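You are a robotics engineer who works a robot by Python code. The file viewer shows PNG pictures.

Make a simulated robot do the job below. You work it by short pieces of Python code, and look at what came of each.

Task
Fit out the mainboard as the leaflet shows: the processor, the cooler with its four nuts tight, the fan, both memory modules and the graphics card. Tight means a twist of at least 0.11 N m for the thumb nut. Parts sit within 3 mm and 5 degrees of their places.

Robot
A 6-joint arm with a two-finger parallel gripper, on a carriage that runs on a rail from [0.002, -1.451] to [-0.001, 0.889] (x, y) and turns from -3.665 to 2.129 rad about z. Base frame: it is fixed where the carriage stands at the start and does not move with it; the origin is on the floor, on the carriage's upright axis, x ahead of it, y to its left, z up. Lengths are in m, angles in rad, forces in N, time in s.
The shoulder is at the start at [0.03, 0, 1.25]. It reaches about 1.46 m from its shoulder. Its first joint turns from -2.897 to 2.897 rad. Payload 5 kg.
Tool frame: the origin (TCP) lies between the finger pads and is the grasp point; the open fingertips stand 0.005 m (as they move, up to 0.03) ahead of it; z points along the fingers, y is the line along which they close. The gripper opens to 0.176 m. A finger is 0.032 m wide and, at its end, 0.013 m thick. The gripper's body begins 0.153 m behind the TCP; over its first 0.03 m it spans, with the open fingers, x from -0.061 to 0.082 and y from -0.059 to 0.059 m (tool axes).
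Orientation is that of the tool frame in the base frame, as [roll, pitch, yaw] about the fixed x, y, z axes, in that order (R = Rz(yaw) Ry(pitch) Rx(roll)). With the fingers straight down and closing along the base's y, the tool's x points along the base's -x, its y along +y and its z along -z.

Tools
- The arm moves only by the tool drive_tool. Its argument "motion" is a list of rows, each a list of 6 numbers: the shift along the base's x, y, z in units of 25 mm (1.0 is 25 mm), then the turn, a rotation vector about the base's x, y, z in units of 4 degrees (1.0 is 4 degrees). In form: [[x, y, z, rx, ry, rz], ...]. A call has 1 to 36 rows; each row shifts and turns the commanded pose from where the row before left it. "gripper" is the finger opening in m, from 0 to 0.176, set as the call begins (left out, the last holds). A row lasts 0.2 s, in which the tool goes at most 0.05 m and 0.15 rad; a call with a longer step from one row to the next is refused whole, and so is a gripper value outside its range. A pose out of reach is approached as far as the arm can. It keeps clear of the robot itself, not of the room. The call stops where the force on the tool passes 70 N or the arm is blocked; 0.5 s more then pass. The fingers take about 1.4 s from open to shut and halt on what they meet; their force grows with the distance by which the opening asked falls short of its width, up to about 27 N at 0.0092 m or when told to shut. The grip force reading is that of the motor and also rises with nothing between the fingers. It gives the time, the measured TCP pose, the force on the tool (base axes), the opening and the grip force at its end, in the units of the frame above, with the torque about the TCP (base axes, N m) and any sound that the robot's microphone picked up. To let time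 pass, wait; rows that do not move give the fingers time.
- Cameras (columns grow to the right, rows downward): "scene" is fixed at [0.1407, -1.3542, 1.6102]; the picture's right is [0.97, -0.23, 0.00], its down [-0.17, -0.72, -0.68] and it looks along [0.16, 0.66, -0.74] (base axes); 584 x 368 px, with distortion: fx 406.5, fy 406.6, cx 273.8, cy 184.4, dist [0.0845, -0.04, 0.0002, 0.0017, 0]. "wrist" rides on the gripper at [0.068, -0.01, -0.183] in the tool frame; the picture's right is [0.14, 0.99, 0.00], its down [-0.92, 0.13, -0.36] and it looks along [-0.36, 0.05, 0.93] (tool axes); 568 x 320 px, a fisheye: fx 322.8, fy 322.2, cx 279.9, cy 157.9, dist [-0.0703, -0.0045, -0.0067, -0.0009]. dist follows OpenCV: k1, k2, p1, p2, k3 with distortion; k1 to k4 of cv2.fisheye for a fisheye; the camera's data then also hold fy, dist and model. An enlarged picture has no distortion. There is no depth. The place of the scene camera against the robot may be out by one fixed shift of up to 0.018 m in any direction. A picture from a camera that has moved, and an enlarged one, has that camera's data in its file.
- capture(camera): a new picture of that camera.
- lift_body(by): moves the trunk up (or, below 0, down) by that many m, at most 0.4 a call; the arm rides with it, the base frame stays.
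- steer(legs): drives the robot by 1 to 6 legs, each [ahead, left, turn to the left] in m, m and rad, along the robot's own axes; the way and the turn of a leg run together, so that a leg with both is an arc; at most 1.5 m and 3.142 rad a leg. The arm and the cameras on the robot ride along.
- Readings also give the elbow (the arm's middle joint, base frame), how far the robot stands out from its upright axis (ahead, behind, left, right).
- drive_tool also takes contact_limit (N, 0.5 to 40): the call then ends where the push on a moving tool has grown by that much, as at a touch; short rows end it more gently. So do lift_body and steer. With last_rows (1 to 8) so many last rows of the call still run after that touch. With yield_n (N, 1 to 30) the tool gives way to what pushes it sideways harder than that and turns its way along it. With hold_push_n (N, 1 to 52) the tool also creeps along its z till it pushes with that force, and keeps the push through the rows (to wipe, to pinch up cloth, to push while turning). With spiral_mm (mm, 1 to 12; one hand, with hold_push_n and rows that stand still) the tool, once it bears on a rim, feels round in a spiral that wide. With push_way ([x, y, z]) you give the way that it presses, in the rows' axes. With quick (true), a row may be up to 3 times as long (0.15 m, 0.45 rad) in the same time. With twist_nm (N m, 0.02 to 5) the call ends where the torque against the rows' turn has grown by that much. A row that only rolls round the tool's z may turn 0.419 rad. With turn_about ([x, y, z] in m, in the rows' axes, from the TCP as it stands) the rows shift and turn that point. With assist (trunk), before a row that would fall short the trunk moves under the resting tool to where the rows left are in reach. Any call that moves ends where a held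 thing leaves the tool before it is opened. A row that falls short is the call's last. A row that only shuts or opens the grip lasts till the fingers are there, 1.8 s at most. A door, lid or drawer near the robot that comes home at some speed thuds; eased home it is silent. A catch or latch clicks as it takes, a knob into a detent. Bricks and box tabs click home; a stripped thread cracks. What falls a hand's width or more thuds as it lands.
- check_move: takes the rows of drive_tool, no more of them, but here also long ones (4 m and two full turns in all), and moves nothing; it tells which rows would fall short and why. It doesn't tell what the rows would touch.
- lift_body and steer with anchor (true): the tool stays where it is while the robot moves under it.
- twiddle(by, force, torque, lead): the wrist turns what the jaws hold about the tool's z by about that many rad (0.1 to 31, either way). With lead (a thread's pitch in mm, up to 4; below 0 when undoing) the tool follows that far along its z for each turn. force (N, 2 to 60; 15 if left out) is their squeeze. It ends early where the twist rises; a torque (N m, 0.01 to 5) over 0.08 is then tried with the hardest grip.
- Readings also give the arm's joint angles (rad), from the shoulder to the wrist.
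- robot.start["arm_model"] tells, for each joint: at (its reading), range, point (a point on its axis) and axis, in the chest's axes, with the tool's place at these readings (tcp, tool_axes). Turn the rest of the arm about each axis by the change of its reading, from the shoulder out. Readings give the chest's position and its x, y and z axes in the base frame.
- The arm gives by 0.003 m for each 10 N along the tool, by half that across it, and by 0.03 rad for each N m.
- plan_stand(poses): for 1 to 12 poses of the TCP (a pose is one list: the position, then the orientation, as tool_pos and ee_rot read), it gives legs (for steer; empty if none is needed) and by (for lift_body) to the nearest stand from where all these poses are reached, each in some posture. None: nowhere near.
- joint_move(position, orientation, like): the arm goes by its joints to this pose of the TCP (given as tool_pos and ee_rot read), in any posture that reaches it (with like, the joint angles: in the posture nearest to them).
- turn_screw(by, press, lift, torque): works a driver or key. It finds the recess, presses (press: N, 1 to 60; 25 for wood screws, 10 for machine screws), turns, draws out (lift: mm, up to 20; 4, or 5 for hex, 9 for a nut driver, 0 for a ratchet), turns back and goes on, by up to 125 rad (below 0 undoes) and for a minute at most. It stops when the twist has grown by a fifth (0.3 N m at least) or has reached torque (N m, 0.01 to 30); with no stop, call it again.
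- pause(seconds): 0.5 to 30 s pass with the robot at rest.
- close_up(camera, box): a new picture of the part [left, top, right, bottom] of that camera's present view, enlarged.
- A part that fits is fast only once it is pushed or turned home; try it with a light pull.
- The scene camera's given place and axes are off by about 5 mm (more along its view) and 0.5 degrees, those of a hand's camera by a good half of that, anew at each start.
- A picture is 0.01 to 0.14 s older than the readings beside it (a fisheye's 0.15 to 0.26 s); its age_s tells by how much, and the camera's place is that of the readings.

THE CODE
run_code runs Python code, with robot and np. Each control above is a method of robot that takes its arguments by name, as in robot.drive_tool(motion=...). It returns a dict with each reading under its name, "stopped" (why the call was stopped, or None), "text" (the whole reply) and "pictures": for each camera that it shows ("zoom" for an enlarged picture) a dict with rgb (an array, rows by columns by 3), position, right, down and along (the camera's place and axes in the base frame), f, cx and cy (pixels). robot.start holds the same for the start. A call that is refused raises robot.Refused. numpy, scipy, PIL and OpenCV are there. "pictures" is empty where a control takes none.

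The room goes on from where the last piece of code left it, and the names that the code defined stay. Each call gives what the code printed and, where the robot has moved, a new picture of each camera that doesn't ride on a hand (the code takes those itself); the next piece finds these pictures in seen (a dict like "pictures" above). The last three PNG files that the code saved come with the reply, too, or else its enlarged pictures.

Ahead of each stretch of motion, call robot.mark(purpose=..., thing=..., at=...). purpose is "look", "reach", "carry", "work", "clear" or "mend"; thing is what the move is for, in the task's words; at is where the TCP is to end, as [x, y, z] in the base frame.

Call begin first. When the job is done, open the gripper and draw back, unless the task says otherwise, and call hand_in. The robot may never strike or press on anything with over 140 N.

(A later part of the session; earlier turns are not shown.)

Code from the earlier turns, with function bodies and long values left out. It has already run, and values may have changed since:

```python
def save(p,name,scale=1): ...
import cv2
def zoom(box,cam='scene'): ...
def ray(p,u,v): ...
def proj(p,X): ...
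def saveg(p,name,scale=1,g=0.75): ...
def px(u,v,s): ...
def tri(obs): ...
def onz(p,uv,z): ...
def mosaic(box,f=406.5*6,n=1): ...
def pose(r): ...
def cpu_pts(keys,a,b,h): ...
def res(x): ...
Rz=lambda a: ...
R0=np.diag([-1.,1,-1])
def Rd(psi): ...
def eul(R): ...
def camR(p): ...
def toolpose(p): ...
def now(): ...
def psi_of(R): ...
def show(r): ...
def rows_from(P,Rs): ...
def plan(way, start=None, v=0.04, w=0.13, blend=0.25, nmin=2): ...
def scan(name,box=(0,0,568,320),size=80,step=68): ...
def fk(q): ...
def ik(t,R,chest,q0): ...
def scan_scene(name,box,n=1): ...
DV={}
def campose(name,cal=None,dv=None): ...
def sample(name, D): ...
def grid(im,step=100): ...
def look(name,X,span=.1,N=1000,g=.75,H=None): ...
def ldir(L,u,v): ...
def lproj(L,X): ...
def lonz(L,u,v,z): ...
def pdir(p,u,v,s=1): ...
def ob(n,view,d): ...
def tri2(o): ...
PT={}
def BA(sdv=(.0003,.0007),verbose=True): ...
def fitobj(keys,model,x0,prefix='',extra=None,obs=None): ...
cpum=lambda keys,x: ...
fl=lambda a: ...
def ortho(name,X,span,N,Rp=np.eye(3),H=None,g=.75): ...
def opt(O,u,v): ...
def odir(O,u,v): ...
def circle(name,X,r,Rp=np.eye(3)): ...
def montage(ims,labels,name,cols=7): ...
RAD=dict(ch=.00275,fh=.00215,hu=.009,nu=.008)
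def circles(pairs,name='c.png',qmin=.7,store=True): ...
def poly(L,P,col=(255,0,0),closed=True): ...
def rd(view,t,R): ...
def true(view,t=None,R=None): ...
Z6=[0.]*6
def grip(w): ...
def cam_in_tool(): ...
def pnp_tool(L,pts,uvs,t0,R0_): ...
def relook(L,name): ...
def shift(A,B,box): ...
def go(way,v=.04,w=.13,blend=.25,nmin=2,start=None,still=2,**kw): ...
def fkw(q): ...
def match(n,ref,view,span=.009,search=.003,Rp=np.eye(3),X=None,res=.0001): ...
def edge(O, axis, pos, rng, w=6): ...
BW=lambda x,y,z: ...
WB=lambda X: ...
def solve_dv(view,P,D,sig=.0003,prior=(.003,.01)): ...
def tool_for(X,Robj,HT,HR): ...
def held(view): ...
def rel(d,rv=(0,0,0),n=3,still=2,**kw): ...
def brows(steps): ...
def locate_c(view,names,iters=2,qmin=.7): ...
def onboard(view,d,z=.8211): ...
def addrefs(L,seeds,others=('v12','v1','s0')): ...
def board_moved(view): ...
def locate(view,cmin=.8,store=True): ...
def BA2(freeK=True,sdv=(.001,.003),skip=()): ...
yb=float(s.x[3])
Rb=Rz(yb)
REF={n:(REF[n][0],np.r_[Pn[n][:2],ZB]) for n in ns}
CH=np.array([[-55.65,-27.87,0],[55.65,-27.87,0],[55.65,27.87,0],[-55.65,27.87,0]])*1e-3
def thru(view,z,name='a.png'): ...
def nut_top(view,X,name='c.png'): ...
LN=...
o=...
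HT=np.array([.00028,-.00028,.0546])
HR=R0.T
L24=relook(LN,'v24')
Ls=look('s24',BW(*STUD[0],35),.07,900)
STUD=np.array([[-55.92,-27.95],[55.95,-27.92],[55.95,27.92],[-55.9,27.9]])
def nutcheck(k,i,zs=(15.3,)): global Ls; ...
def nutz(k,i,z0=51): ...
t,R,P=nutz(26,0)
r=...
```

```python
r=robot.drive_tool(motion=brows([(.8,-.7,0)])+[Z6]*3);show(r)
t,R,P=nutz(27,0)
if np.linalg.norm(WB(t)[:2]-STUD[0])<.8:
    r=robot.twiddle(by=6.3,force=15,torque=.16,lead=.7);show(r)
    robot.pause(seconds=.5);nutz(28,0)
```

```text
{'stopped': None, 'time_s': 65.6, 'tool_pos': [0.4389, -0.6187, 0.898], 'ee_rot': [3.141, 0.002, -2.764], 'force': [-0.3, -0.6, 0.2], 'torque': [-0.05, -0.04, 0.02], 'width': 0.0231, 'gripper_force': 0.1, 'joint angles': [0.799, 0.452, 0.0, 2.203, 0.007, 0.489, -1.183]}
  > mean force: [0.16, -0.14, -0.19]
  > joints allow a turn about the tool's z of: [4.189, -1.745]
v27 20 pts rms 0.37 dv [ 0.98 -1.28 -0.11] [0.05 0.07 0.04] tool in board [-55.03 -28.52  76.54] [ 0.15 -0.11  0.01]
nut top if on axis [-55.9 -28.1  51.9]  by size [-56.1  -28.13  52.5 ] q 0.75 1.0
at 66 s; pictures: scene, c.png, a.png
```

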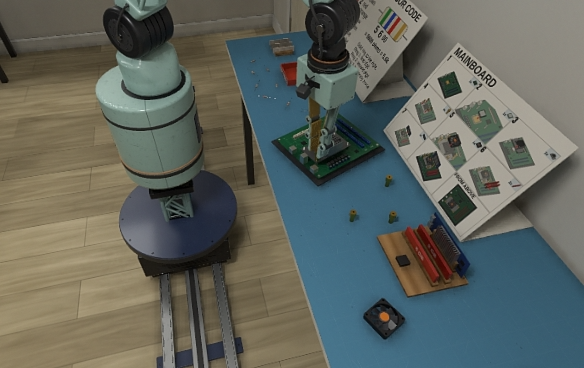

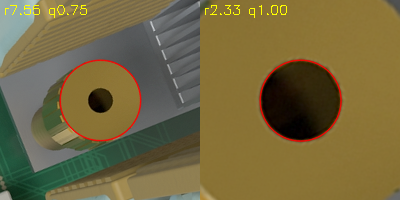

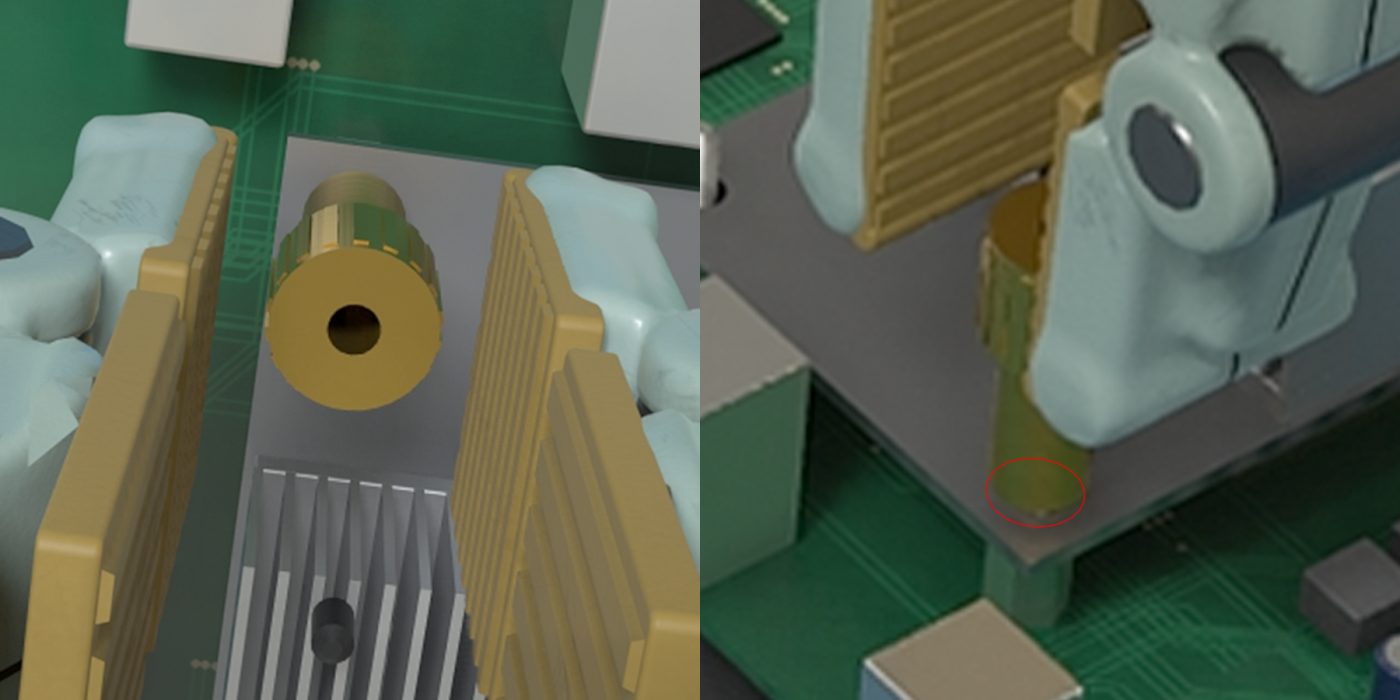

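```python
r=robot.drive_tool(motion=brows([(-.45,.28,0)])+[Z6]*2,gripper=.009);show(r)
r=robot.twiddle(by=6.3,force=15,torque=.16,lead=.7);show(r)
robot.pause(seconds=.5);t,R,P=nutz(28,0)
```

```text
{'stopped': None, 'time_s': 66.8, 'tool_pos': [0.4387, -0.6183, 0.898], 'ee_rot': [3.137, 0.004, -2.764], 'force': [0.5, 3.3, 0.0], 'torque': [0.08, -0.01, -0.02], 'width': 0.0147, 'gripper_force': 14.8, 'joint angles': [0.801, 0.454, 0.0, 2.201, 0.01, 0.49, -1.187]}
  > mean force: [0.91, 3.01, 0.0]
  > joints allow a turn about the tool's z of: [4.189, -1.745]
{'stopped': None, 'time_s': 80.0, 'tool_pos': [0.4377, -0.6189, 0.8965], 'ee_rot': [3.141, -0.003, 0.357], 'force': [-0.4, -0.7, -0.4], 'torque': [0.0, 0.01, 0.0], 'width': 0.0229, 'gripper_force': 0.0, 'joint angles': [0.799, 0.452, 0.0, 2.206, 0.002, 0.483, 1.984]}
  > mean force: [-0.39, -0.03, 0.16]
  > fingers rolled: 6.301
  > strokes: 3
v28 15 pts rms 0.17 dv [-0.95 -1.08  0.7 ] [-0.02  0.24  0.1 ] tool in board [-56.23 -28.23  75.63] [ -0.08  -0.06 178.79]
nut top if on axis [-55.91 -28.01  50.58]  by size [-55.32 -27.95  52.35] q 0.9305555555555556 1.0
at 81 s; pictures: scene, c.png, a.png
```

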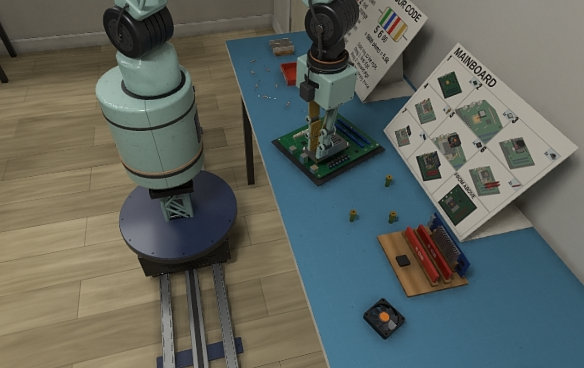

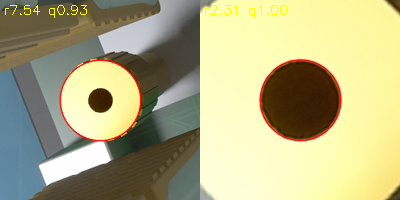

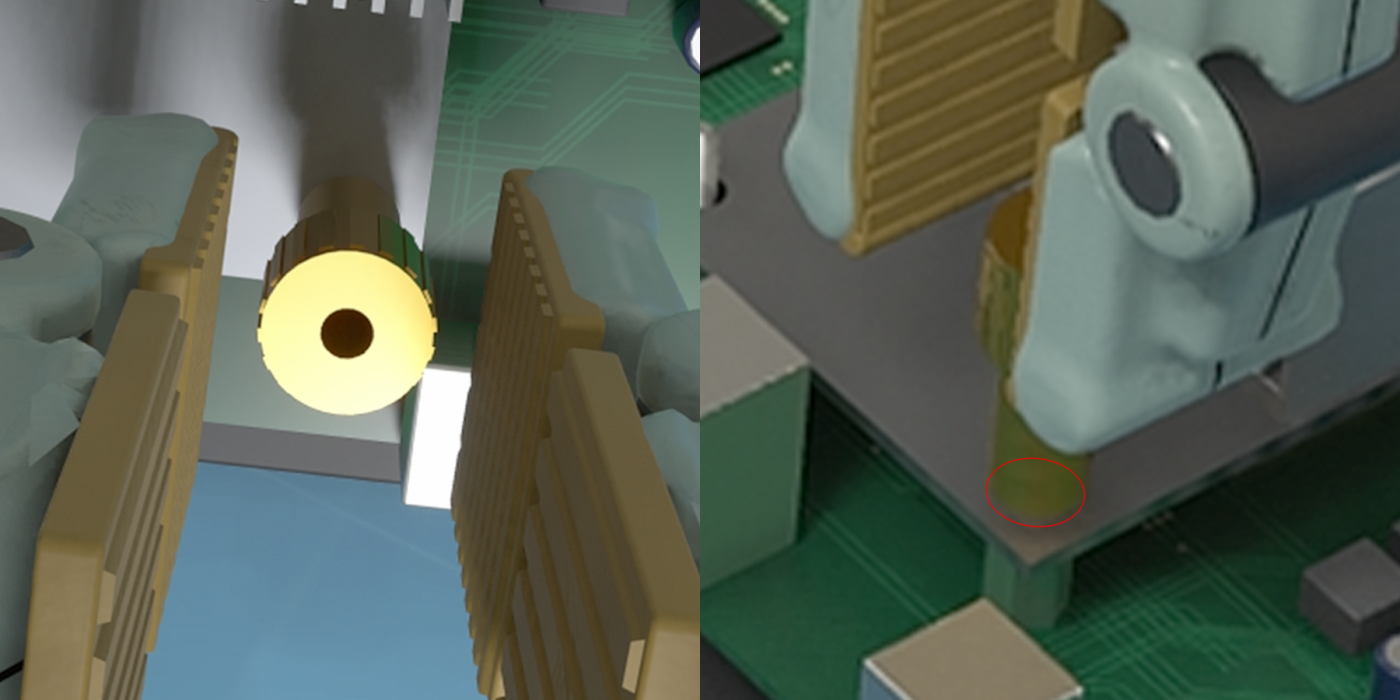

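```python
r=robot.twiddle(by=22,force=15,torque=.18,lead=.7);show(r)
robot.pause(seconds=.5);t,R,P=nutz(29,0)
```

```text
{'stopped': 'the twist at the wrist rose to the torque asked for', 'time_s': 143.1, 'tool_pos': [0.4384, -0.6171, 0.8954], 'ee_rot': [-3.136, 0.004, 2.4], 'force': [0.2, 0.3, -0.1], 'torque': [0.02, 0.02, 0.0], 'width': 0.0216, 'gripper_force': 0.1, 'joint angles': [0.794, 0.454, 0.0, 2.21, -0.012, 0.475, -0.04]}
  > mean force: [0.14, 0.03, 0.31]
  > fingers rolled: 19.635
  > strokes: 10
  > stopped: the twist at the wrist rose to the torque asked for
v29 23 pts rms 0.19 dv [ 1.65 -1.97 -0.01] [ 0.01 -0.05  0.04] tool in board [-55.69 -27.83  73.65] [ -0.31  -0.17 -64.14]
nut top if on axis [-56.   -28.    48.95]  by size [-56.13 -27.79  49.67] q 0.8611111111111112 1.0
at 144 s; pictures: scene, c.png, a.png
```

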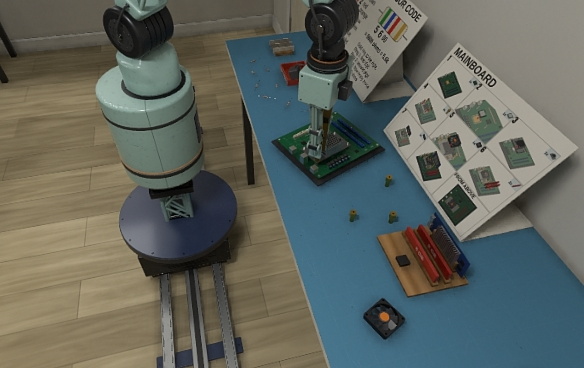

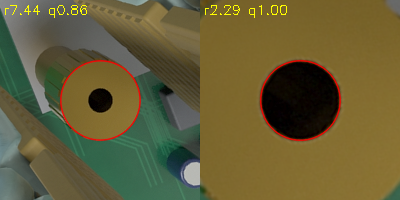

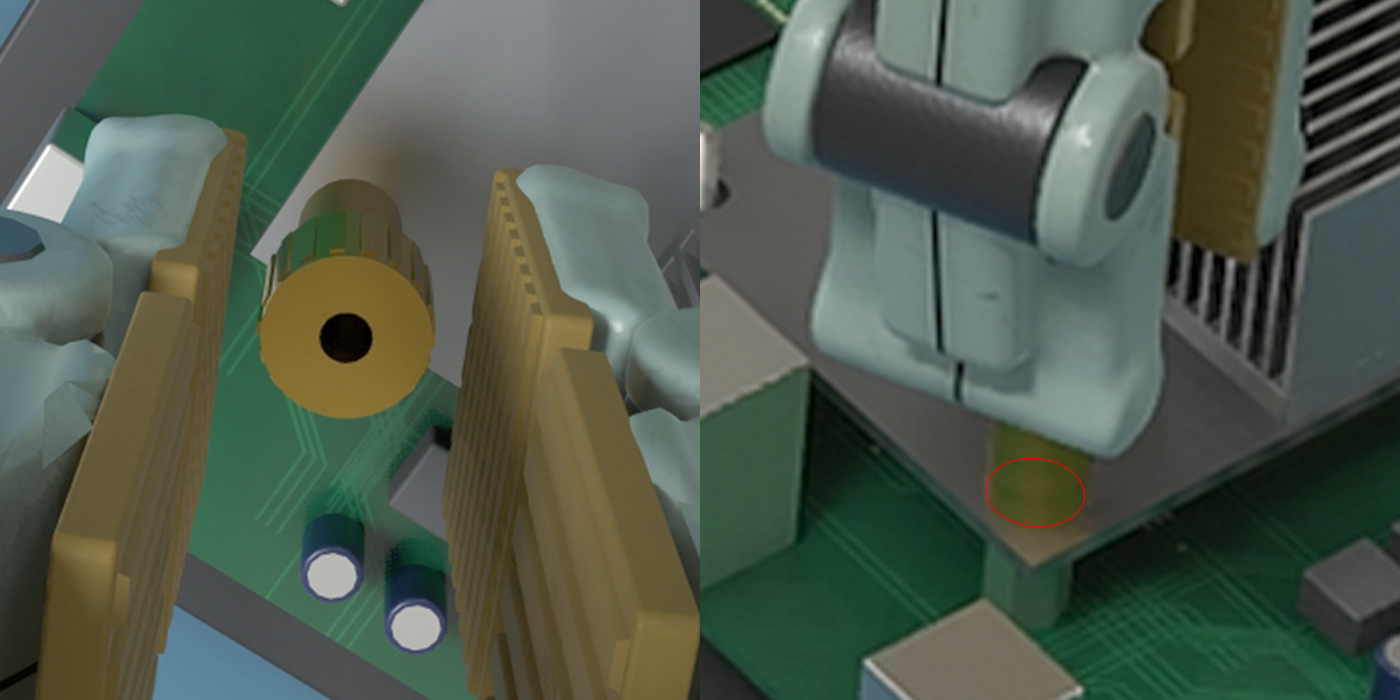

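```python
def locate(view,cmin=.8,store=True):
    DV.setdefault(view,np.array([.0008,-.001,.0003,0,0,0]))
    for search in(.006,.0012):
        P=[];D=[];Nn=[];tc,Rc_=campose(view)
        for n,(ref,X) in REF.items():
            if ((X-tc)@Rc_)[2]<.05: continue
            d,c=match(n,ref,view,search=search,X=X)
            if c>cmin: P.append(X);D.append(d);Nn.append(n)
        if len(P)<7: print(view,'board not seen enough',len(P));return true(view)
        e=solve_dv(view,P,D)
    t,R=true(view);print(view,len(P),'pts rms %.2f'%e,'dv',(DV[view][:3]*1e3).round(2),np.degrees(DV[view][3:]).round(2),'tool in board',WB(t).round(2),psi_of(Rb.T@R).round(2))
    return t,R
KV=[30]
def nv():
    KV[0]+=1;return KV[0]
def fetch_nut(n,t,R,psi):
    k=nv();scan_scene('s%d'%k,[325,165,421,235]);X,c,h=nut_top('s%d'%k,PT[n]);print('nut moved mm',(c['X']-PT[n])*1e3,c['q'],c['r'])
    assert np.linalg.norm(c['X']-PT[n])<.002 and c['q']>.6 and abs(c['r']-.0075)<.0003
    N=PT[n];Rn=Rd(psi)
    robot.mark(purpose='reach',thing='thumb nut',at=fl(N+[0,0,.025]))
    r=go([(t+[0,0,.035],R),(np.r_[N[:2],t[2]+.03],Rn),(N+[0,0,.045],Rn)],start=(t,R),gripper=.026 if False else None or r_w(),v=.035) if False else go([(t+[0,0,.035],R),(np.r_[N[:2],t[2]+.03],Rn),(N+[0,0,.045],Rn)],start=(t,R),v=.035)
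    v='v%d'%nv();scan(v,(0,0,568,260));t,R=locate(v);X,c,h=nut_top(v,N);print('nut in tool',(X-t)@R*1e3,c['r'],c['q'])
    assert c['q']>.6 and abs(c['r']-.0075)<.0003
    r=go([(X+[0,0,.0245],Rn)],start=(t,R),v=.011)
    v='v%d'%nv();scan(v,(0,0,568,260));t,R=locate(v);X,c,h=nut_top(v,N);e=(X-t)@R*1e3;print('nut in tool',e,c['r'],c['q'])
    save(relook(LN,v),'a.png');return e
def close_nut(n):
    global HT,HR,LH
    r=robot.drive_tool(motion=[Z6]*4,gripper=.008);show(r)
    v='v%d'%nv();scan(v,(0,0,568,260));t,R=locate(v);X,c,h=nut_top(v,PT[n]);e=(X-t)@R;print('nut in tool',e*1e3,c['r'],c['q'])
    HT=e+[0,0,.034];HR=R0.T;LH=relook(LN,v);save(LH,'a.png');return t,R
e=fetch_nut('nut1',t,R,-42.4)
if abs(e[0])<.7 and abs(e[1])<1.2: t,R=close_nut('nut1')
```

```text
nut moved mm [-0.0141 -0.064   0.    ] 0.875 0.007474105463168254
{'stopped': None, 'time_s': 146.4, 'tool_pos': [0.6053, -0.7184, 0.8779], 'ee_rot': [3.14, 0.0, 2.402], 'force': [0.1, 0.3, -0.7], 'torque': [-0.03, -0.04, -0.01], 'width': 0.0216, 'gripper_force': 0.1, 'joint angles': [0.735, 0.667, 0.0, 1.778, 0.0, 0.695, 0.007]}
  > mean force: [-0.06, -0.43, -0.5]
  > joints allow a turn about the tool's z of: [2.967, -2.967]
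  at [ 0.6063 -0.7176  0.878 ] [ -0.0136   0.0429 -42.3647] err mm [ 1.05    2.6846 -0.2916] deg [0.0189 0.0408 0.0353]
v32 18 pts rms 0.54 dv [ 0.   -2.29 -1.45] [ 0.14  0.14 -0.04] tool in board [  62.52 -183.28   55.45] [ -0.     0.24 -64.11]
nut in tool [ 0.5087 -0.5121 43.259 ] 0.007482636695213043 0.8194444444444444
{'stopped': None, 'time_s': 147.6, 'tool_pos': [0.6046, -0.7184, 0.8592], 'ee_rot': [3.14, 0.0, 2.402], 'force': [-0.3, 0.6, 0.7], 'torque': [-0.02, -0.01, 0.0], 'width': 0.0216, 'gripper_force': 0.0, 'joint angles': [0.737, 0.688, 0.0, 1.789, 0.0, 0.667, 0.005]}
  > mean force: [0.19, 0.13, 0.18]
  > joints allow a turn about the tool's z of: [2.967, -2.967]
  at [ 0.6046 -0.7183  0.8581] [ -0.0499   0.066  -42.3517] err mm [-0.8722  1.4808  0.2747] deg [0.0077 0.0824 0.0484]
v33 17 pts rms 0.58 dv [-0.23 -1.92  0.04] [ 0.13  0.09 -0.05] tool in board [  60.56 -182.89   37.  ] [ -0.02   0.22 -64.1 ]
nut in tool [-0.6332  1.0577 24.8108] 0.0074832177934939246 0.8888888888888888
{'stopped': None, 'time_s': 148.8, 'tool_pos': [0.6046, -0.7184, 0.8591], 'ee_rot': [3.14, 0.0, 2.402], 'force': [0.1, -0.2, 0.4], 'torque': [-0.03, 0.02, 0.01], 'width': 0.0149, 'gripper_force': 17.0, 'joint angles': [0.737, 0.688, 0.0, 1.789, 0.0, 0.665, 0.005]}
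  > mean force: [-0.04, -0.01, -0.07]
  > joints allow a turn about the tool's z of: [2.967, -2.967]
v34 17 pts rms 0.59 dv [-0.02 -1.37  0.52] [ 0.07  0.04 -0.06] tool in board [  60.94 -182.49   37.49] [ -0.04   0.13 -64.12]
nut in tool [-0.9133 -0.2418 25.2938] 0.007443016688132695 0.7916666666666666
at 149 s; pictures: scene, c.png, a.png
```

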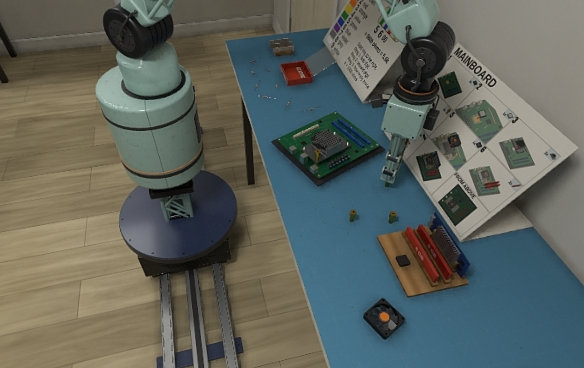

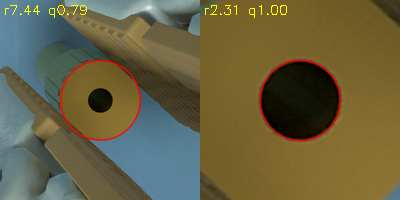

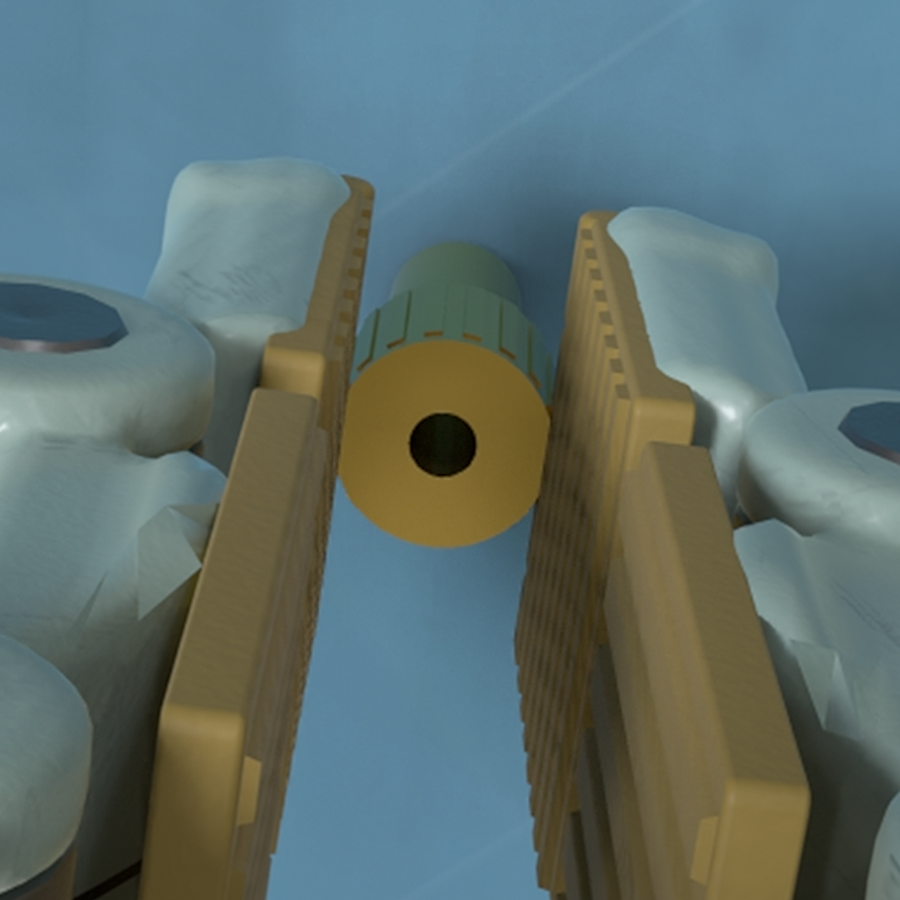

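```python
def nutcheck(i,zs=(15.3,)):
    k=nv();v='v%d'%k
    scan(v,(40,0,530,260));scan_scene('s%d'%k,[270,105,376,185])
    t,R=locate(v);held(v);Lx=relook(LN,v)
    try: print('shift in hand px',shift(LH,Lx,(380,390,510,510)))
    except Exception as e: print('no match')
    Ls=look('s%d'%k,BW(*STUD[i],35),.07,900)
    for z in zs:
        for L_ in(Ls,Lx): poly(L_,[BW(STUD[i,0]+5*np.cos(a),STUD[i,1]+5*np.sin(a),z) for a in np.linspace(0,6.28,40)])
    montage([cv2.resize(a['rgb'],(700,700),interpolation=cv2.INTER_AREA) for a in(Lx,Ls)],['',''],'a.png')
    return t,R,WB(t+R@HT)
def carry_nut(i,t,R,psi):
    Rn=Rd(psi);robot.mark(purpose='carry',thing='thumb nut',at=fl(BW(*STUD[i],77)))
    tg=BW(*STUD[i],27)-Rn@HT
    go([(np.r_[t[:2],tg[2]+.026],R),(tg+[0,0,.026],Rn),(tg,Rn)],start=(t,R),v=.035,still=3)
    return nutcheck(i,(27,))
t,R,H=carry_nut(2,t,R,-42.4);board_moved('s%d'%KV[0])
```

```text
{'stopped': None, 'time_s': 151.7, 'tool_pos': [0.5204, -0.5254, 0.9094], 'ee_rot': [-3.141, 0.004, 2.409], 'force': [0.7, -0.1, -0.4], 'torque': [-0.02, 0.03, 0.01], 'width': 0.0149, 'gripper_force': 16.9, 'joint angles': [0.585, 0.44, 0.0, 2.192, -0.005, 0.506, 0.154]}
  > mean force: [0.14, -0.03, -0.75]
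  > joints allow a turn about the tool's z of: [2.793, -3.142]
  at [ 0.5208 -0.5251  0.9072] [ -0.0784  -0.178  -41.957 ] err mm [-0.8412  0.1665 -0.2433] deg [-0.1776 -0.0793  0.4429]
v35 19 pts rms 0.23 dv [ 0.13 -1.26  0.86] [ 0.   -0.05 -0.01] tool in board [54.7  28.09 86.91] [ -0.04  -0.21 -63.67]
held in board [54.94 26.95 27.62] [ -0.04  -0.21 -63.67]
shift in hand px (array([-0.0369,  0.1027], dtype=float32), 0.9931675918728893)
board shift mm 26 [-0.09 -0.15  0.  ] [0.08 0.1  0.  ]
at 152 s; pictures: scene, a.png
```

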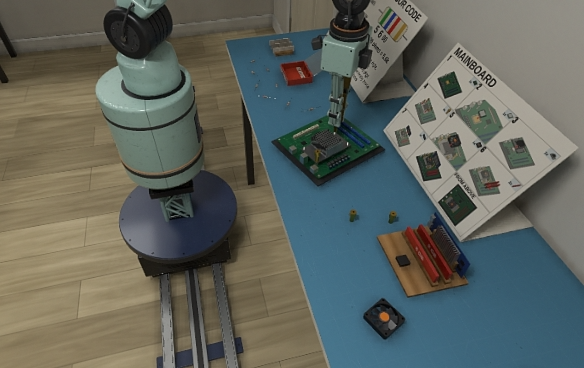

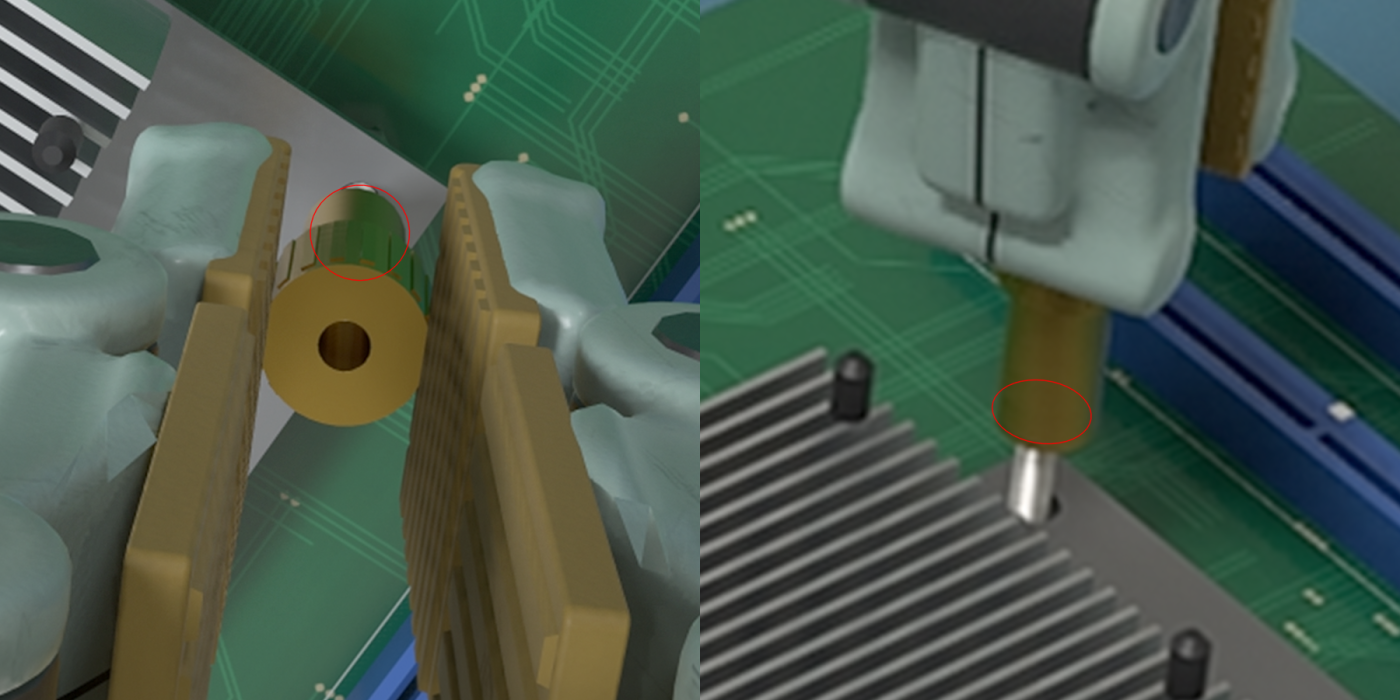

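```python
def foot(i,z,k=None):
    k=k or KV[0];ims=[]
    for v in('v%d'%k,'s%d'%k):
        O=ortho(v,BW(*STUD[i],z),.024,600,Rb,g=.6);cv2.circle(O['rgb'],(300,300),125,(255,0,0),1)
        tc=WB(campose(v)[0]);p=np.r_[STUD[i],15.3];q=tc+(p-tc)*(z-tc[2])/(15.3-tc[2]);cv2.circle(O['rgb'],(int(300+(q[0]-p[0])*25),int(300-(q[1]-p[1])*25)),50,(0,255,255),1)
        ims.append(grid(O['rgb']))
    montage(ims,['',''],'b.png')
foot(2,27.6)
```

```text
at 152 s; pictures: b.png
```

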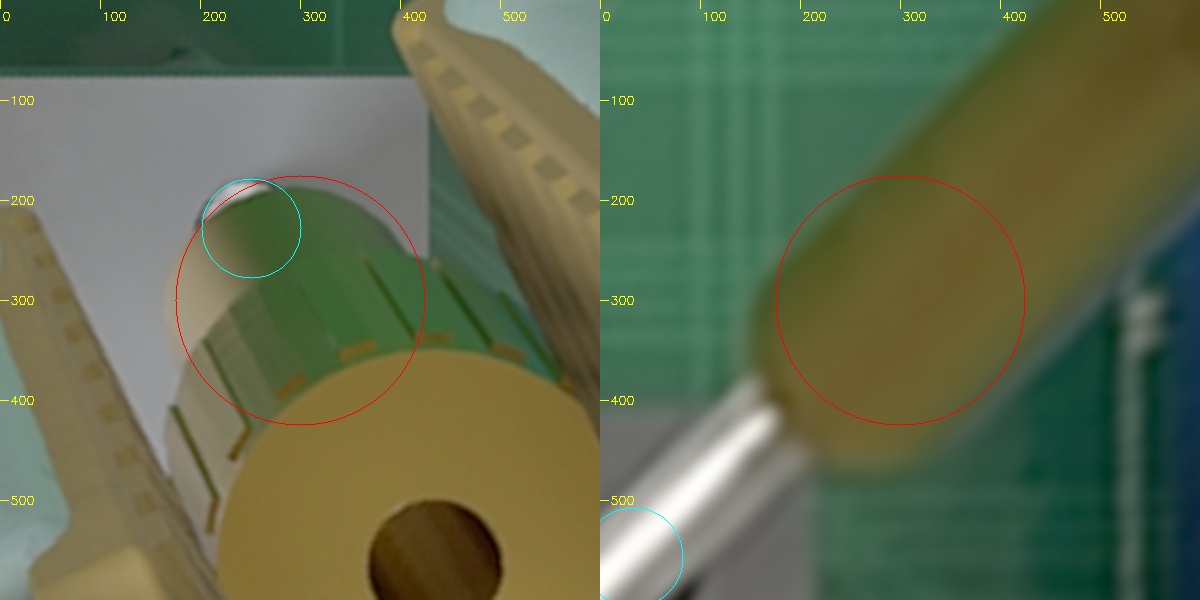

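```python
def set_nut(i,dx,dy,z):
    n=int(np.ceil(z-2.4-16.0))
    r=robot.drive_tool(motion=brows([(dx,dy,-1.2),(0,0,-1.2)]+[(0,0,-1.)]*n),contact_limit=4);show(r)
    r=robot.pause(seconds=.5);print(r['mean force'])
    return nutcheck(i)
t,R,H=set_nut(2,.6,.55,27.3)
```

```text
{'stopped': "stopped in row 10: the force on the tool changed by as much as was asked; the commanded pose now lies on the row's line, as far along as the tool got", 'time_s': 154.3, 'tool_pos': [0.5212, -0.5242, 0.8996], 'ee_rot': [-3.141, 0.004, 2.409], 'force': [0.0, 0.0, -1.5], 'torque': [0.02, 0.02, -0.03], 'width': 0.0138, 'gripper_force': 16.5, 'joint angles': [0.583, 0.452, 0.0, 2.197, -0.005, 0.489, 0.157]}
  > joints allow a turn about the tool's z of: [2.793, -3.142]
  > stopped in row 10: the force on the tool changed by as much as was asked; the commanded pose now lies on the row's line, as far along as the tool got
[-0.49, -0.14, -0.68]
v36 18 pts rms 0.23 dv [ 0.61 -1.92  0.15] [ 0.05 -0.11 -0.05] tool in board [55.54 28.77 78.12] [ -0.03  -0.17 -63.68]
held in board [55.77 27.68 18.83] [ -0.03  -0.17 -63.68]
shift in hand px (array([ 0.8629, -4.9547], dtype=float32), 0.9953626684372786)
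at 155 s; pictures: scene, a.png
```

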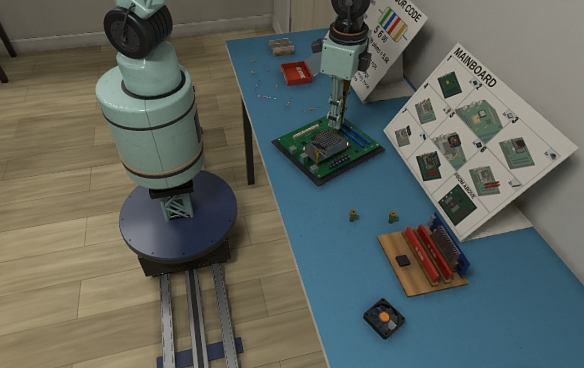

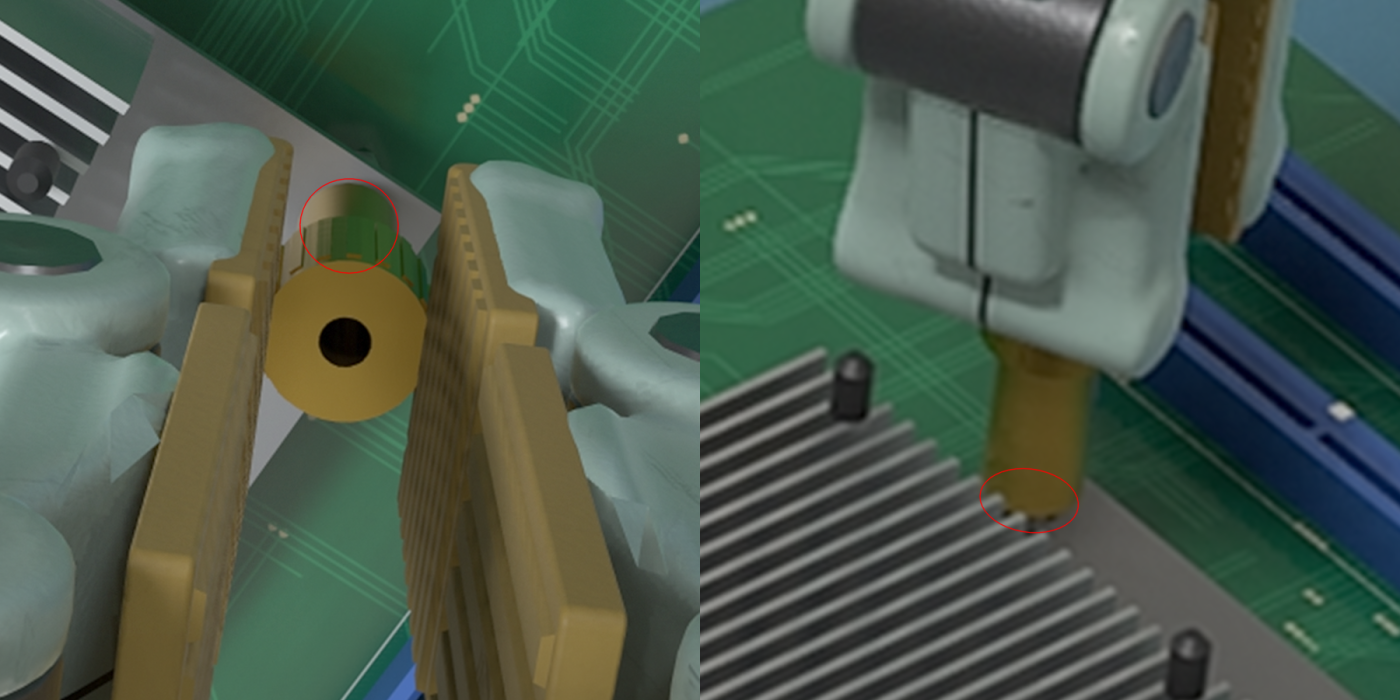

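```python
def run_nut(i,t):
    robot.mark(purpose='work',thing='thumb nut',at=fl(BW(*STUD[i],74.5)))
    d=np.r_[STUD[i],77.4]-WB(t);print('off',d)
    if np.linalg.norm(d[:2])>.6 or abs(d[2])>.9:
        r=robot.drive_tool(motion=[Z6]+brows([d])+[Z6],gripper=.021);show(r)
    r=robot.twiddle(by=31,force=15,torque=.18,lead=.7);show(r)
    robot.pause(seconds=.5);return nutz(nv(),i,49.2)
t,R,P=run_nut(2,t)
```

```text
off [ 0.4146 -0.8538 -0.7206]
{'stopped': None, 'time_s': 156.0, 'tool_pos': [0.521, -0.5241, 0.8978], 'ee_rot': [-3.141, 0.004, 2.409], 'force': [-0.1, -0.6, -0.6], 'torque': [0.01, -0.01, 0.01], 'width': 0.0202, 'gripper_force': 0.0, 'joint angles': [0.583, 0.454, 0.0, 2.197, -0.005, 0.487, 0.155]}
  > joints allow a turn about the tool's z of: [2.793, -3.142]
{'stopped': None, 'time_s': 213.7, 'tool_pos': [0.5226, -0.5245, 0.8965], 'ee_rot': [3.136, 0.004, -0.05], 'force': [1.1, 0.9, -0.3], 'torque': [0.01, 0.02, -0.01], 'width': 0.0219, 'gripper_force': 0.2, 'joint angles': [0.579, 0.459, 0.0, 2.196, -0.016, 0.485, 2.627]}
  > mean force: [0.05, 0.21, 0.15]
  > fingers rolled: 24.435
  > strokes: 9
v37 19 pts rms 0.22 dv [-0.38 -0.07 -0.85] [0.03 0.02 0.07] tool in board [55.75 28.11 74.19] [  0.43  -0.19 155.48]
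nut top if on axis [55.97 27.98 49.12]  by size [56.31 27.89 50.18] q 0.8472222222222222 1.0
at 214 s; pictures: scene, c.png, a.png
```

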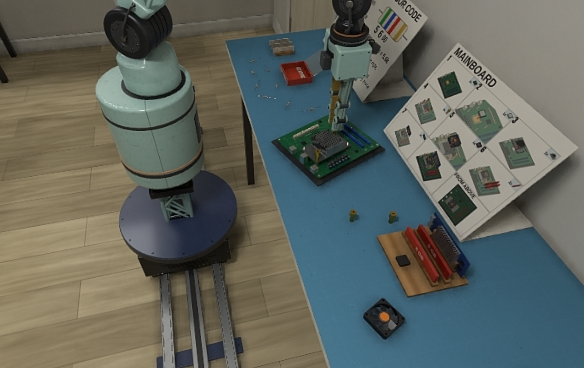

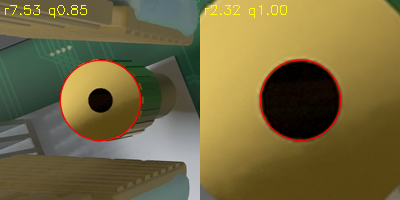

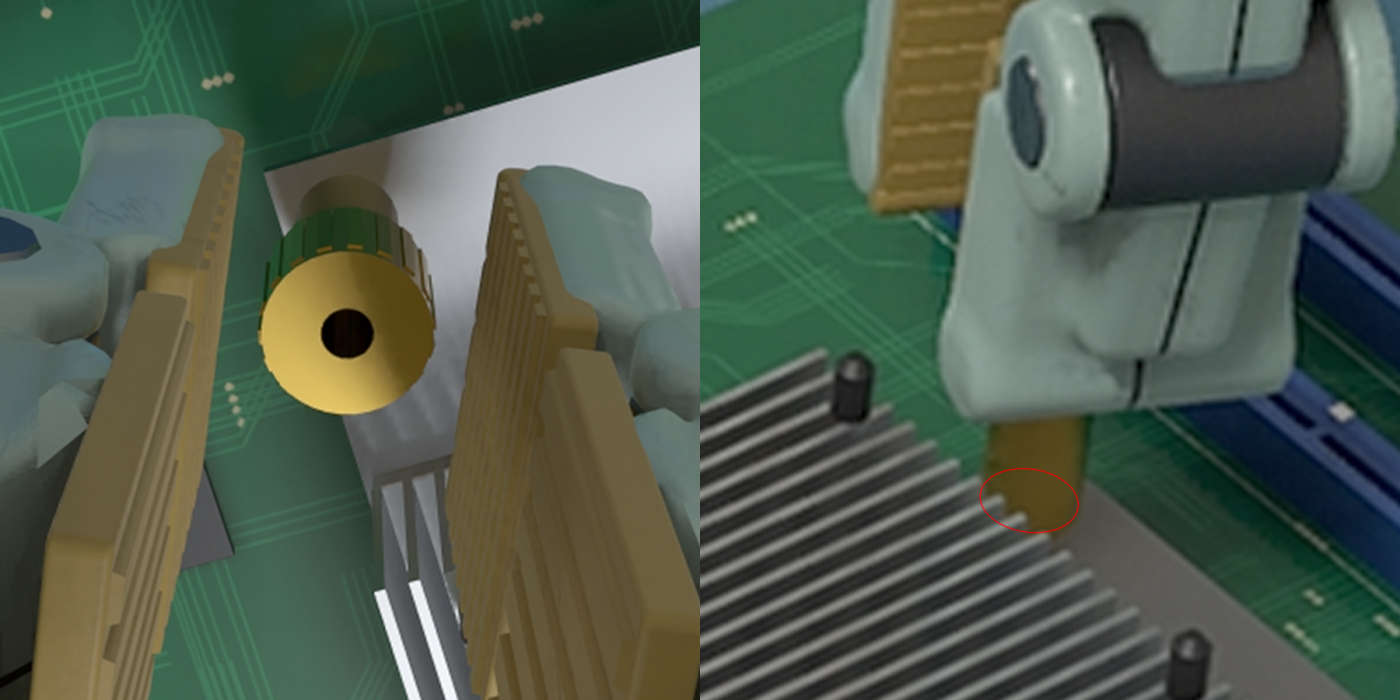

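```python
r=robot.twiddle(by=6,force=15,torque=.18,lead=.7);show(r)
robot.pause(seconds=.5);t,R,P=nutz(nv(),2,49.2)
```

```text
{'stopped': 'the twist at the wrist rose to the torque asked for', 'time_s': 227.6, 'tool_pos': [0.5227, -0.5246, 0.8961], 'ee_rot': [-3.136, 0.012, 1.778], 'force': [-0.4, 0.4, -0.2], 'torque': [0.02, 0.02, -0.01], 'width': 0.0227, 'gripper_force': 0.1, 'joint angles': [0.576, 0.459, 0.0, 2.199, -0.028, 0.48, 0.815]}
  > mean force: [-0.26, -0.05, 0.1]
  > fingers rolled: 1.326
  > strokes: 3
  > stopped: the twist at the wrist rose to the torque asked for
v38 12 pts rms 0.18 dv [ 0.09 -2.01  0.7 ] [0.15 0.03 0.03] tool in board [56.25 27.65 73.78] [  -0.4    -0.58 -100.01]
nut top if on axis [55.89 27.92 49.29]  by size [55.89 27.97 49.41] q 0.8055555555555556 1.0
at 228 s; pictures: scene, c.png, a.png
```

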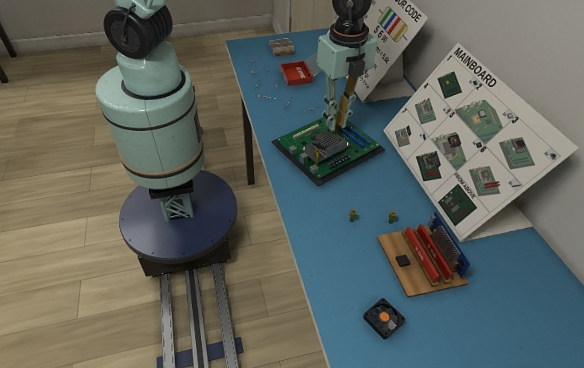

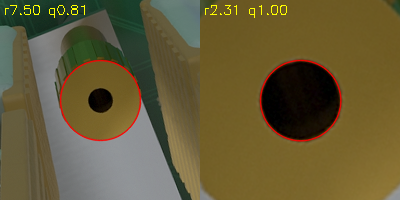

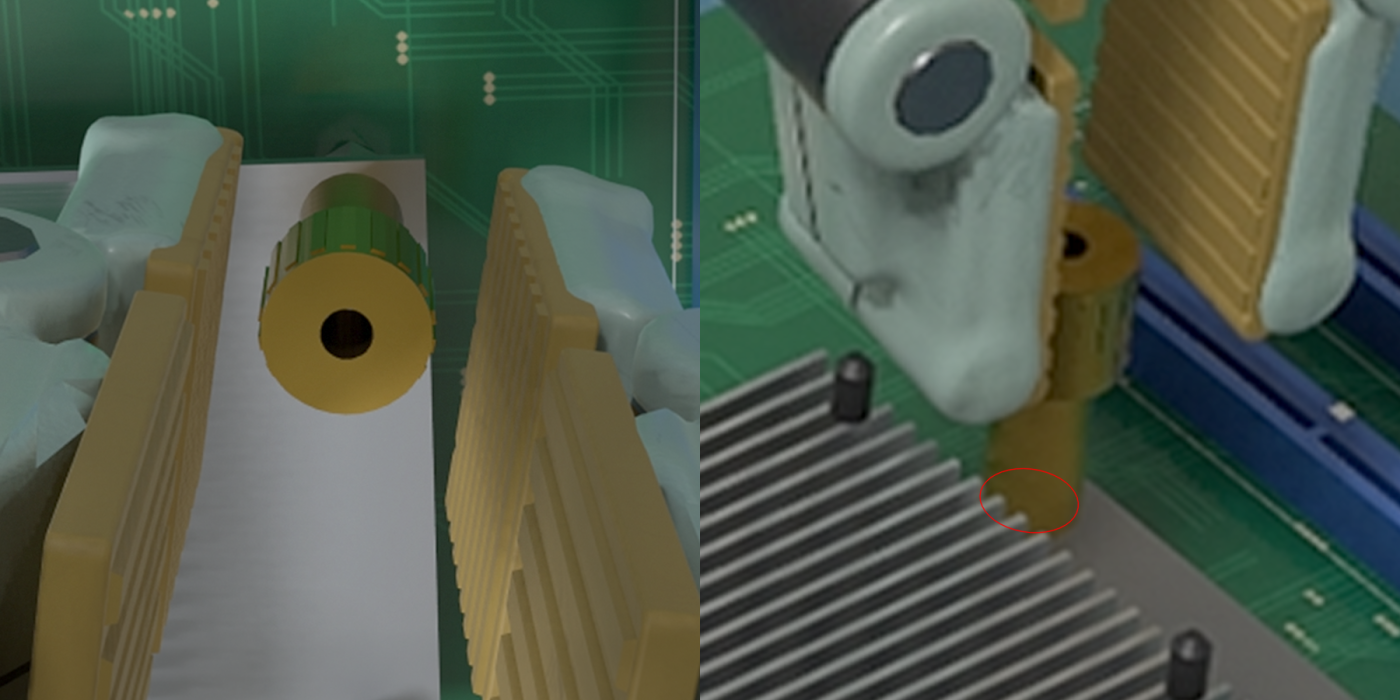

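```python
def fetch_nut(n,t,R,psi):
    k=nv();scan_scene('s%d'%k,[325,165,421,235]);X,c,h=nut_top('s%d'%k,PT[n]);print('nut moved mm',(c['X']-PT[n])*1e3,c['q'],c['r'])
    assert np.linalg.norm(c['X']-PT[n])<.002 and c['q']>.6 and abs(c['r']-.0075)<.0003
    N=PT[n];Rn=Rd(psi)
    robot.mark(purpose='reach',thing='thumb nut',at=fl(N+[0,0,.025]))
    r=go([(t+[0,0,.035],R),(np.r_[N[:2],t[2]+.03],Rn),(N+[0,0,.042],Rn)],start=(t,R),v=.035,still=3)
    v='v%d'%nv();scan(v,(0,0,568,260));t,R=locate(v);X,c,h=nut_top(v,N);print('nut in tool',(X-t)@R*1e3,c['r'],c['q'])
    assert c['q']>.6 and abs(c['r']-.0075)<.0003
    tg=X+[0,0,.024];tg[:2]=t[:2]+.7*(tg-t)[:2]
    r=go([(tg,Rn)],start=(t,R),v=.011)
    v='v%d'%nv();scan(v,(0,0,568,260));t,R=locate(v);X,c,h=nut_top(v,N);e=(X-t)@R*1e3;print('nut in tool',e,c['r'],c['q'])
    save(relook(LN,v),'a.png');return e
def carry_nut(i,t,R,psi,up=.026):
    Rn=Rd(psi);robot.mark(purpose='carry',thing='thumb nut',at=fl(BW(*STUD[i],77)))
    tg=BW(*STUD[i],27)-Rn@HT
    go([(np.r_[t[:2],tg[2]+up],R),(tg+[0,0,up],Rn),(tg,Rn)],start=(t,R),v=.035,still=3)
    return nutcheck(i,(27,))
e=fetch_nut('nut3',t,R,-78.3)
if abs(e[0])<.8 and abs(e[1])<1.2:
    t,R=close_nut('nut3');t,R,H=carry_nut(1,t,R,-78.3);foot(1,H[2]-.5)
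```

```text
nut moved mm [-0.0699  0.0146  0.    ] 0.9305555555555556 0.007471326005183684
{'stopped': None, 'time_s': 231.6, 'tool_pos': [0.5627, -0.8345, 0.875], 'ee_rot': [-3.142, -0.001, 1.771], 'force': [-0.2, -0.2, 0.7], 'torque': [-0.01, 0.02, -0.02], 'width': 0.0227, 'gripper_force': 0.1, 'joint angles': [0.874, 0.731, 0.0, 1.641, 0.002, 0.77, 0.499]}
  > mean force: [0.46, 0.2, -0.04]
  > joints allow a turn about the tool's z of: [2.443, -3.491]
  at [ 0.5627 -0.8344  0.8746] [  0.0339   0.0638 -78.6597] err mm [-0.8371  1.1135 -0.7114] deg [ 0.0693 -0.0205 -0.3597]
v40 12 pts rms 0.22 dv [-0.05 -1.07  0.72] [-0.06  0.08  0.  ] tool in board [ -20.84 -274.57   54.2 ] [  -0.05    0.02 -100.36]
nut in tool [-0.3934  1.2805 42.007 ] 0.007521712523795246 0.7361111111111112
{'stopped': None, 'time_s': 232.9, 'tool_pos': [0.5638, -0.8335, 0.8581], 'ee_rot': [-3.141, 0.0, 1.78], 'force': [-0.3, -0.2, 0.1], 'torque': [0.0, 0.05, 0.01], 'width': 0.0227, 'gripper_force': 0.0, 'joint angles': [0.873, 0.749, 0.0, 1.646, 0.002, 0.745, 0.492]}
  > mean force: [-0.55, -0.26, 0.29]
  > joints allow a turn about the tool's z of: [2.443, -3.491]
  at [ 0.5656 -0.8333  0.8576] [ -0.0268   0.1228 -78.095 ] err mm [2.0508 2.3394 0.2083] deg [0.1147 0.0514 0.2051]
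v41 9 pts rms 0.18 dv [-0.9  -1.74  0.63] [ 0.02  0.06 -0.05] tool in board [ -18.74 -274.86   37.03] [ -0.08   0.15 -99.84]
nut in tool [-0.4201 -0.8519 24.8343] 0.007493918798046023 0.8055555555555556
{'stopped': None, 'time_s': 234.1, 'tool_pos': [0.5637, -0.8337, 0.8583], 'ee_rot': [-3.141, 0.0, 1.78], 'force': [-0.6, -0.3, 0.5], 'torque': [0.01, -0.01, 0.0], 'width': 0.0149, 'gripper_force': 16.1, 'joint angles': [0.873, 0.749, 0.0, 1.646, 0.002, 0.747, 0.492]}
  > mean force: [0.25, -0.29, -0.05]
  > joints allow a turn about the tool's z of: [2.443, -3.491]
v42 9 pts rms 0.19 dv [-0.74 -1.52  0.15] [-0.    0.02 -0.06] tool in board [ -18.72 -274.77   36.77] [ -0.04   0.11 -99.85]
nut in tool [-0.4685 -0.1663 24.5764] 0.007446498690772139 0.7222222222222222
{'stopped': None, 'time_s': 237.4, 'tool_pos': [0.543, -0.5767, 0.906], 'ee_rot': [-3.141, 0.0, 1.78], 'force': [-0.2, 0.0, -0.2], 'torque': [0.01, 0.05, 0.04], 'width': 0.0149, 'gripper_force': 15.6, 'joint angles': [0.635, 0.49, 0.0, 2.087, 0.002, 0.562, 0.73]}
  > mean force: [-0.09, 0.32, -0.67]
  > joints allow a turn about the tool's z of: [2.269, -3.665]
  at [ 0.5442 -0.576   0.9046] [  0.0238   0.0828 -78.1494] err mm [ 1.3639  1.4768 -2.1172] deg [ 0.086  -0.0064  0.1506]
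v43 18 pts rms 0.33 dv [-0.91 -2.59  1.13] [ 0.12  0.01 -0.02] tool in board [ 56.2  -28.69  84.59] [  0.04   0.21 -99.87]
held in board [ 56.03 -28.92  26.01] [  0.04   0.21 -99.87]
shift in hand px (array([-0.1232,  0.1787], dtype=float32), 0.9820672269110988)
at 237 s; pictures: scene, c.png, a.png, b.png
```

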